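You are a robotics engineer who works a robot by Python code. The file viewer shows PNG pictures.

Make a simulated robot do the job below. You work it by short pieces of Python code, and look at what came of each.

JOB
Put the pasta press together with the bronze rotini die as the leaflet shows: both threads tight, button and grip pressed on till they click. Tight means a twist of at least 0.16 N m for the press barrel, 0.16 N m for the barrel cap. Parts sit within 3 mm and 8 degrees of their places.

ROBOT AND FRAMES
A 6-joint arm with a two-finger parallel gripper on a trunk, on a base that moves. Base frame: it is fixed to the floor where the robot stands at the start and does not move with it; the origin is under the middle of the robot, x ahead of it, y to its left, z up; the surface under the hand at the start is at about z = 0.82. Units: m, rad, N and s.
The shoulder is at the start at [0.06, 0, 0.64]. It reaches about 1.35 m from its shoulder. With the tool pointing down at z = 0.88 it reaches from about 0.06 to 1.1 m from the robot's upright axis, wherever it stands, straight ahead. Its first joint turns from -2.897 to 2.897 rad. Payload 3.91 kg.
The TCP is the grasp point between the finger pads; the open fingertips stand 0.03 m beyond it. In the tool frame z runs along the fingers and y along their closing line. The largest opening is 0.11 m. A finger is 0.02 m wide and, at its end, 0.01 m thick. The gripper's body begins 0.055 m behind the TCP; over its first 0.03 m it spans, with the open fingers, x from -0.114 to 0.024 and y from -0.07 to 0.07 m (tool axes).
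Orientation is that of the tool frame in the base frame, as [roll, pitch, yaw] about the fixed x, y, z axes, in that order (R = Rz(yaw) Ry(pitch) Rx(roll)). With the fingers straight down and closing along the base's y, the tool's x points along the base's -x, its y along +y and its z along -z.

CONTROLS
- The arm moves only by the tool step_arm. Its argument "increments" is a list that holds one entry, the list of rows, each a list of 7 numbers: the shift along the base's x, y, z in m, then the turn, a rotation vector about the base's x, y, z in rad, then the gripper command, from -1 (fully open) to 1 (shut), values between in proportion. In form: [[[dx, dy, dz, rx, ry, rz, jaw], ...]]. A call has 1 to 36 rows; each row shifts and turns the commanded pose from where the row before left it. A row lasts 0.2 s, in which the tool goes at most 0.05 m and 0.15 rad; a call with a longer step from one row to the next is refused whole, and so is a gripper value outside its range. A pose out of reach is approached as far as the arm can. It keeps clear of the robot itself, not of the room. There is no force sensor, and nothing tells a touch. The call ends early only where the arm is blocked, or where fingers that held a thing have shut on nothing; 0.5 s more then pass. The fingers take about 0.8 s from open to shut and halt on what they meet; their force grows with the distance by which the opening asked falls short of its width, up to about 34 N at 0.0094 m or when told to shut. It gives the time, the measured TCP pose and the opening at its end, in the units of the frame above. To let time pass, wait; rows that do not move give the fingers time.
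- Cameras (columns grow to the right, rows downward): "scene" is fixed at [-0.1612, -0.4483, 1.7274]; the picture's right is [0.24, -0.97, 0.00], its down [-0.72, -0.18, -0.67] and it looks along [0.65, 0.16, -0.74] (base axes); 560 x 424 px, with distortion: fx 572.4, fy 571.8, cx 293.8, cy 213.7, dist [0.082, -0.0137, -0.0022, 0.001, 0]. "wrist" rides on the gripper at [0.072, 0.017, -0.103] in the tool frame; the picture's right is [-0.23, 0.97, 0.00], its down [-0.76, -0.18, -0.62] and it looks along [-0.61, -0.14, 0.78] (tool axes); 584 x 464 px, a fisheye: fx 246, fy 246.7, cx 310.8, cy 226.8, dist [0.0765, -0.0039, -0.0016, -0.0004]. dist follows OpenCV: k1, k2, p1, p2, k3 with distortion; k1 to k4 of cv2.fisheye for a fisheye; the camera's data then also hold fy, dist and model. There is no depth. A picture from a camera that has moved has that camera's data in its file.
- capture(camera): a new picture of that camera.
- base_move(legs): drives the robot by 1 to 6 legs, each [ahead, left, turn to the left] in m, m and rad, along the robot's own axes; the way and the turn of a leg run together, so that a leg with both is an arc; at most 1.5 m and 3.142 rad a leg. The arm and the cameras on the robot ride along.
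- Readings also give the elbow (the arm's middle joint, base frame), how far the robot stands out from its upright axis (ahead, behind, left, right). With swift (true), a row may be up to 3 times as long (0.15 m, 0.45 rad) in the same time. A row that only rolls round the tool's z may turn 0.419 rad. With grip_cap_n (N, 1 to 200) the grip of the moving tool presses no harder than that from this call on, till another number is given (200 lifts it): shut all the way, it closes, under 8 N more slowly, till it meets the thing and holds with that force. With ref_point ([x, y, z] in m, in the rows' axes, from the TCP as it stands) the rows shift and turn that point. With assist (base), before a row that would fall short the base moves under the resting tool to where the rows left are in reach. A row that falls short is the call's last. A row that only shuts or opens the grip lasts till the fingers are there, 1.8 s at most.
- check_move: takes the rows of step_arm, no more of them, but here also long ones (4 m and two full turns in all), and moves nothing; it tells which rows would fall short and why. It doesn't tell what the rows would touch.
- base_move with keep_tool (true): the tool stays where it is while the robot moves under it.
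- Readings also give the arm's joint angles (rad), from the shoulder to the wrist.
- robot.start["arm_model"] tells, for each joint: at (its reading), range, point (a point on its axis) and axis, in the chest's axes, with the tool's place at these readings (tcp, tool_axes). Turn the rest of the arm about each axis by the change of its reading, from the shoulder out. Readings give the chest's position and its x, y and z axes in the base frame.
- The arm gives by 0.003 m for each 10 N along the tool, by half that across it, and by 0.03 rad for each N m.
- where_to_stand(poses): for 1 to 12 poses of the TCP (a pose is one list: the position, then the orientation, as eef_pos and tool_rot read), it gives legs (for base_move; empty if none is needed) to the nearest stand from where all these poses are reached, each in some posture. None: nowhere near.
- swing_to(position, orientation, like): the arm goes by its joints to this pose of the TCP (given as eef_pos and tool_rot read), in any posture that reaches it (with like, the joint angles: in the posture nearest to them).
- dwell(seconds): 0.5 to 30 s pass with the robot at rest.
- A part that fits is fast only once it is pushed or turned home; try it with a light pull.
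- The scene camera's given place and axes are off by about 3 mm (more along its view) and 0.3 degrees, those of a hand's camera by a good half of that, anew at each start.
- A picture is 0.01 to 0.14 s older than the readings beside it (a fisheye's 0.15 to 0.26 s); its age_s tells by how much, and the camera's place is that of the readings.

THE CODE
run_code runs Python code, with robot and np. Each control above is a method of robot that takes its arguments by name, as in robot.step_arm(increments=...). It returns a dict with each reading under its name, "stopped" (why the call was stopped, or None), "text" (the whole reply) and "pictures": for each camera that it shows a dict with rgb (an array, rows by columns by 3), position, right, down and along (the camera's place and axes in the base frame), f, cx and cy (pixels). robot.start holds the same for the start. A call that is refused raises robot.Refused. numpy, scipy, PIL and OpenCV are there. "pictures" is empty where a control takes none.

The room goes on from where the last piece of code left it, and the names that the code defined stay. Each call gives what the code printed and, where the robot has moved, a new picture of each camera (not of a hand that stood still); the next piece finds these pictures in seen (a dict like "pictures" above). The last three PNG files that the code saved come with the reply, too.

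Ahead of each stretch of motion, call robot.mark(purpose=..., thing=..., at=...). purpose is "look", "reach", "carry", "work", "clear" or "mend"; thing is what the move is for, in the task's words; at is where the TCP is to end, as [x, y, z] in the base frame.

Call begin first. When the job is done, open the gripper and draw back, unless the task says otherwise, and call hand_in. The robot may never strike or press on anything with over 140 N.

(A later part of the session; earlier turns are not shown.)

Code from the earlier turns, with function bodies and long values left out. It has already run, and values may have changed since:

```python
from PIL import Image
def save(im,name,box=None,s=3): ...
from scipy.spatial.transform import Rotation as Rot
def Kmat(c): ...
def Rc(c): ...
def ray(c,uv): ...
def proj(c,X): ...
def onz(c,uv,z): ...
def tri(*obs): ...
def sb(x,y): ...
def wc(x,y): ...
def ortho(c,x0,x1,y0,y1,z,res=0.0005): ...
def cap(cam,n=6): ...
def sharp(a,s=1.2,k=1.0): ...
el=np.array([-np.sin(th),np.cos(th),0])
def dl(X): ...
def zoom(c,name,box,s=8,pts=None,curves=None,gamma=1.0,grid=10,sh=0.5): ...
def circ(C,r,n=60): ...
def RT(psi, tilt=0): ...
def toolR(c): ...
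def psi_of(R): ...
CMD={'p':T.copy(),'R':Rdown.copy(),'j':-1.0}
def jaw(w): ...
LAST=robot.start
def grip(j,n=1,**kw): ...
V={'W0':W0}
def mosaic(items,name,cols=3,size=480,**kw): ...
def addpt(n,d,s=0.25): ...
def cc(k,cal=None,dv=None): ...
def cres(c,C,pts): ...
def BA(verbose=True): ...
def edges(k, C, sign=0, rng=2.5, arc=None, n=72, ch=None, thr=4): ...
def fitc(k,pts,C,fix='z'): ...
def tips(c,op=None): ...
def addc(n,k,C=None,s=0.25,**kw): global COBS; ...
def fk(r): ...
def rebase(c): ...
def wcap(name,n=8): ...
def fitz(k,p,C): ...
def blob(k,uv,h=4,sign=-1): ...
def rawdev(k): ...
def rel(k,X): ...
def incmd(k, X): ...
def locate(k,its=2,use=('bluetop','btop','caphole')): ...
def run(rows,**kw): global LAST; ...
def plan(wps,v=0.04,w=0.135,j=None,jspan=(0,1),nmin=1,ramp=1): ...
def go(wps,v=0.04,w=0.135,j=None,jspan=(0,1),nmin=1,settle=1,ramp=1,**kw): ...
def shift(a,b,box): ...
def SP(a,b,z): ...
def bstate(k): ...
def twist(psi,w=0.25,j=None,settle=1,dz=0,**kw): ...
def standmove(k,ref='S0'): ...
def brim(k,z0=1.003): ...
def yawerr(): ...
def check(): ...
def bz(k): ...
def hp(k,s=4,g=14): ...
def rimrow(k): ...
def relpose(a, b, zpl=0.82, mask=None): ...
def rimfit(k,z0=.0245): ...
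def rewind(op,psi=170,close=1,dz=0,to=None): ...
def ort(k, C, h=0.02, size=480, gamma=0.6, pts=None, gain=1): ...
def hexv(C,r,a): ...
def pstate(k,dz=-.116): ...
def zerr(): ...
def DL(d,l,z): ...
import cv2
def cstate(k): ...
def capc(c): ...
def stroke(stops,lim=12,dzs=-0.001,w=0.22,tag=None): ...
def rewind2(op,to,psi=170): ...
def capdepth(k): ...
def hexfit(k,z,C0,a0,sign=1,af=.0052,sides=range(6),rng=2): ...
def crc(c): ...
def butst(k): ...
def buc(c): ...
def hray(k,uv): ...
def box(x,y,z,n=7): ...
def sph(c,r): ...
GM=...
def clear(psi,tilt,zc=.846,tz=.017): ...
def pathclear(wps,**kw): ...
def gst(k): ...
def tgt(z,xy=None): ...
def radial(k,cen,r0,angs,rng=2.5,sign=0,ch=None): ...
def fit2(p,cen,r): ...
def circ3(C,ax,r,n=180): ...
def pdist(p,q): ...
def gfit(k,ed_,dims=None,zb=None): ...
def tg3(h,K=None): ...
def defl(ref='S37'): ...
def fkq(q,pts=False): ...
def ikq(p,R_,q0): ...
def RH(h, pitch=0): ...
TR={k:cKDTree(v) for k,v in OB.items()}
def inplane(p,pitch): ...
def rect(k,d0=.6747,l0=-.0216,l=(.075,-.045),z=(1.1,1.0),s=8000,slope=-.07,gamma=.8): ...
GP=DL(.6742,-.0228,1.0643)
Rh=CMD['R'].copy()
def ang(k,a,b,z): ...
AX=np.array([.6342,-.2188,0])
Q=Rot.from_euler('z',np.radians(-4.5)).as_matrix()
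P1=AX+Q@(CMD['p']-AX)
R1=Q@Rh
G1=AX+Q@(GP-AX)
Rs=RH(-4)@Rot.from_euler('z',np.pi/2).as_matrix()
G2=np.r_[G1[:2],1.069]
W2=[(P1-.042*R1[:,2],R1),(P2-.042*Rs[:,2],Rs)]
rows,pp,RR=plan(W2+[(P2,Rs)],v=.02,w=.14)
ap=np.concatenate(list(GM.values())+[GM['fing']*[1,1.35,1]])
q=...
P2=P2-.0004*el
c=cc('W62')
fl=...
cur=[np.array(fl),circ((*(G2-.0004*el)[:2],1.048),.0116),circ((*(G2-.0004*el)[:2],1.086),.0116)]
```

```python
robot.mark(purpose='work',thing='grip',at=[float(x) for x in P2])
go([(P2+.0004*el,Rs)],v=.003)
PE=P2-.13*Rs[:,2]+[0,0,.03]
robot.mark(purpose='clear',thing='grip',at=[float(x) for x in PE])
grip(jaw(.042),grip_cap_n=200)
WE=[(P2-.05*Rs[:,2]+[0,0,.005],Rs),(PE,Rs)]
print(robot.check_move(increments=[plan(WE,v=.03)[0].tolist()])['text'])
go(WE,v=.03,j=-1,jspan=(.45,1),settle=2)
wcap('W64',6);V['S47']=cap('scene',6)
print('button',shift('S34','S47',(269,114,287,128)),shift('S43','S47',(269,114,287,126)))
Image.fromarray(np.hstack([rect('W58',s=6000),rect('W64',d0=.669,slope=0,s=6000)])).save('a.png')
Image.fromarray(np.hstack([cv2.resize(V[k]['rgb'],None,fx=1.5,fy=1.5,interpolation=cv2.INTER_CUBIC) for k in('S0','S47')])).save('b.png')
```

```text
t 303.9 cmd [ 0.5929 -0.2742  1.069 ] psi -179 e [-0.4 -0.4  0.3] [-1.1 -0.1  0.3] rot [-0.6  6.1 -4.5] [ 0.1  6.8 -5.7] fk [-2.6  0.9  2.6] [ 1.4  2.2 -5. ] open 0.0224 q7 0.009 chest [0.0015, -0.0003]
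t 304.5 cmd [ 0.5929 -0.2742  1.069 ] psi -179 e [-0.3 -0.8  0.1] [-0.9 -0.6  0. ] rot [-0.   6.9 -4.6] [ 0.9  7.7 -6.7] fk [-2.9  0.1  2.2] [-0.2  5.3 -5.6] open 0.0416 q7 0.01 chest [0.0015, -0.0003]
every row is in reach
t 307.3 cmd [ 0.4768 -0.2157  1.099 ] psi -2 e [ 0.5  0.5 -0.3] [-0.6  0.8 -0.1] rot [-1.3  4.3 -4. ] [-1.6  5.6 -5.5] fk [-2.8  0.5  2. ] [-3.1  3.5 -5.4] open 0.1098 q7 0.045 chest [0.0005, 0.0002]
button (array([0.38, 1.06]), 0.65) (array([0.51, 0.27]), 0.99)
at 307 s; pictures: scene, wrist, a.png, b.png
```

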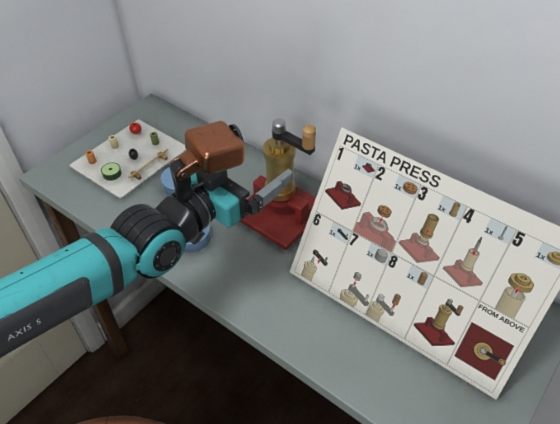

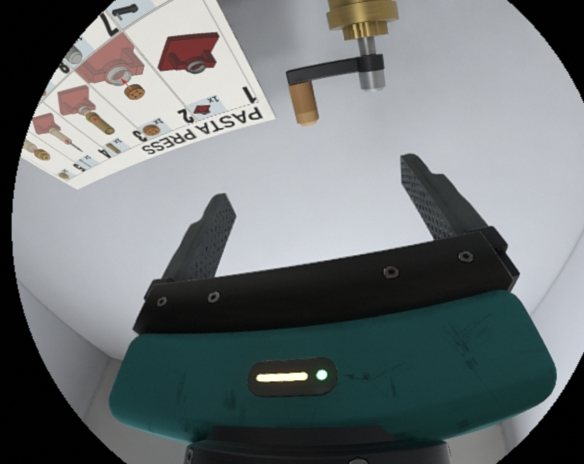

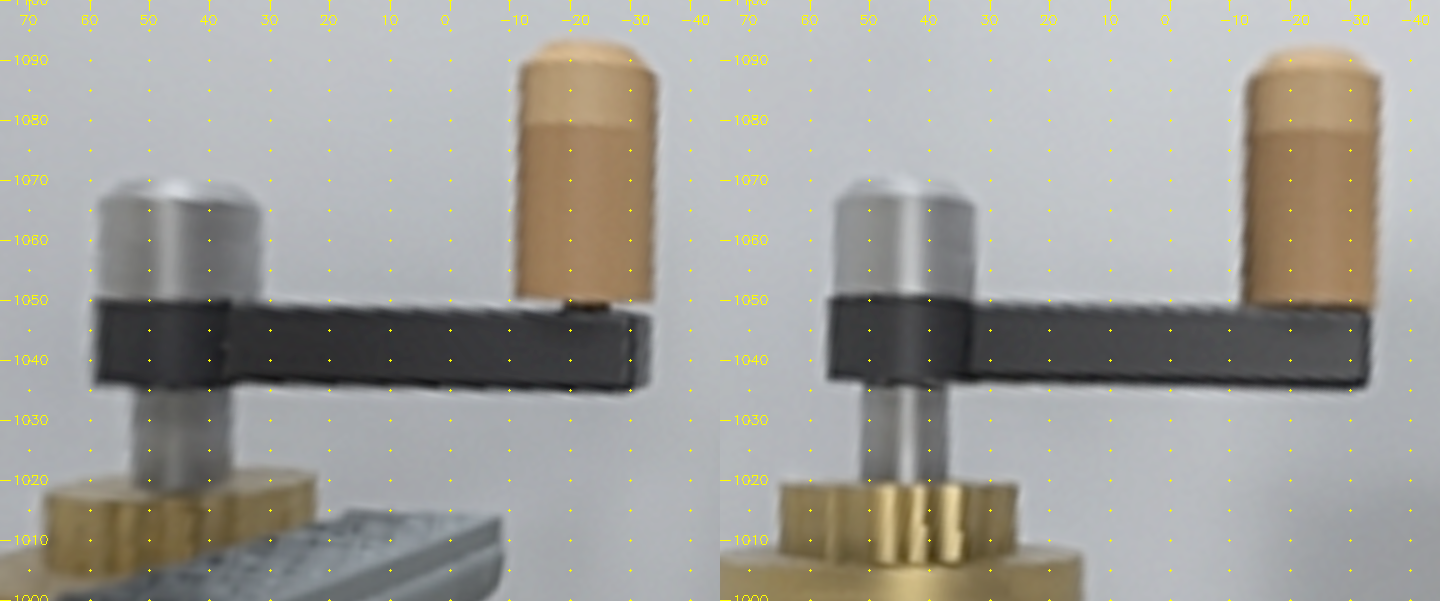

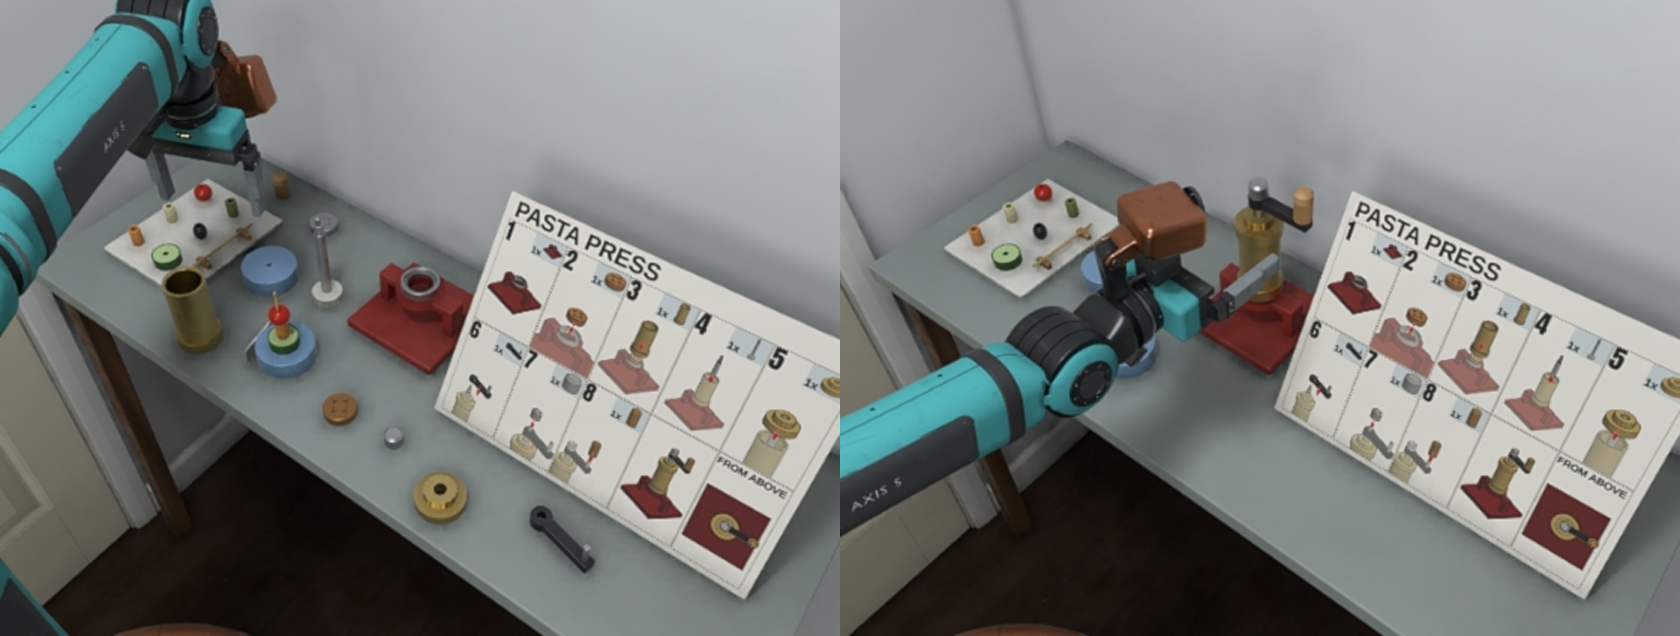

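```python
V['S48']=cap('scene',8)
print('stand',shift('S0','S48',(277,240,294,254)),'leaflet',shift('S0','S48',(345,135,440,190)),'tray',shift('S0','S48',(80,140,122,178)),'cap',shift('S41','S48',(262,146,296,162)),'steady',shift('S47','S48',(266,114,320,156)))
mosaic([(cc('S41'),(290,150),40),(cc('S48'),(290,150),40),(cc('S41'),(190,230),40),(cc('S48'),(190,230),40)],'a.png',4,420)
```

```text
stand (array([-0.33,  0.08]), 0.93) leaflet (array([0., 0.]), 1.0) tray (array([0.  , 0.05]), 0.99) cap (array([-0.02,  0.2 ]), 0.83) steady (array([ 0., -0.]), 1.0)
at 307 s; pictures: a.png
```

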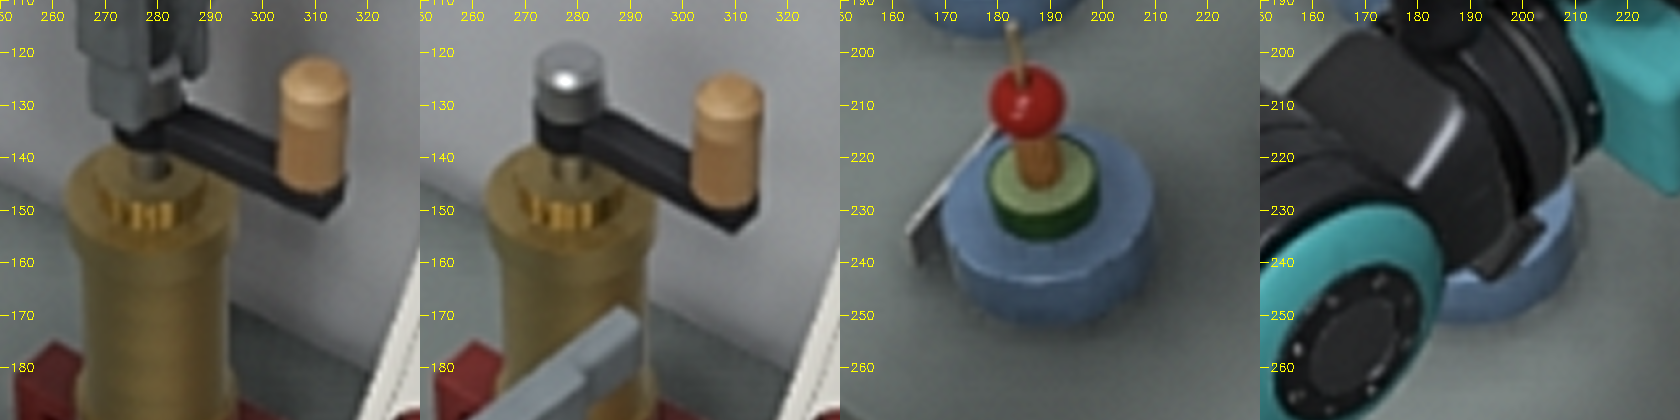

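Request:
hand_in()

```text
Handed in.
```

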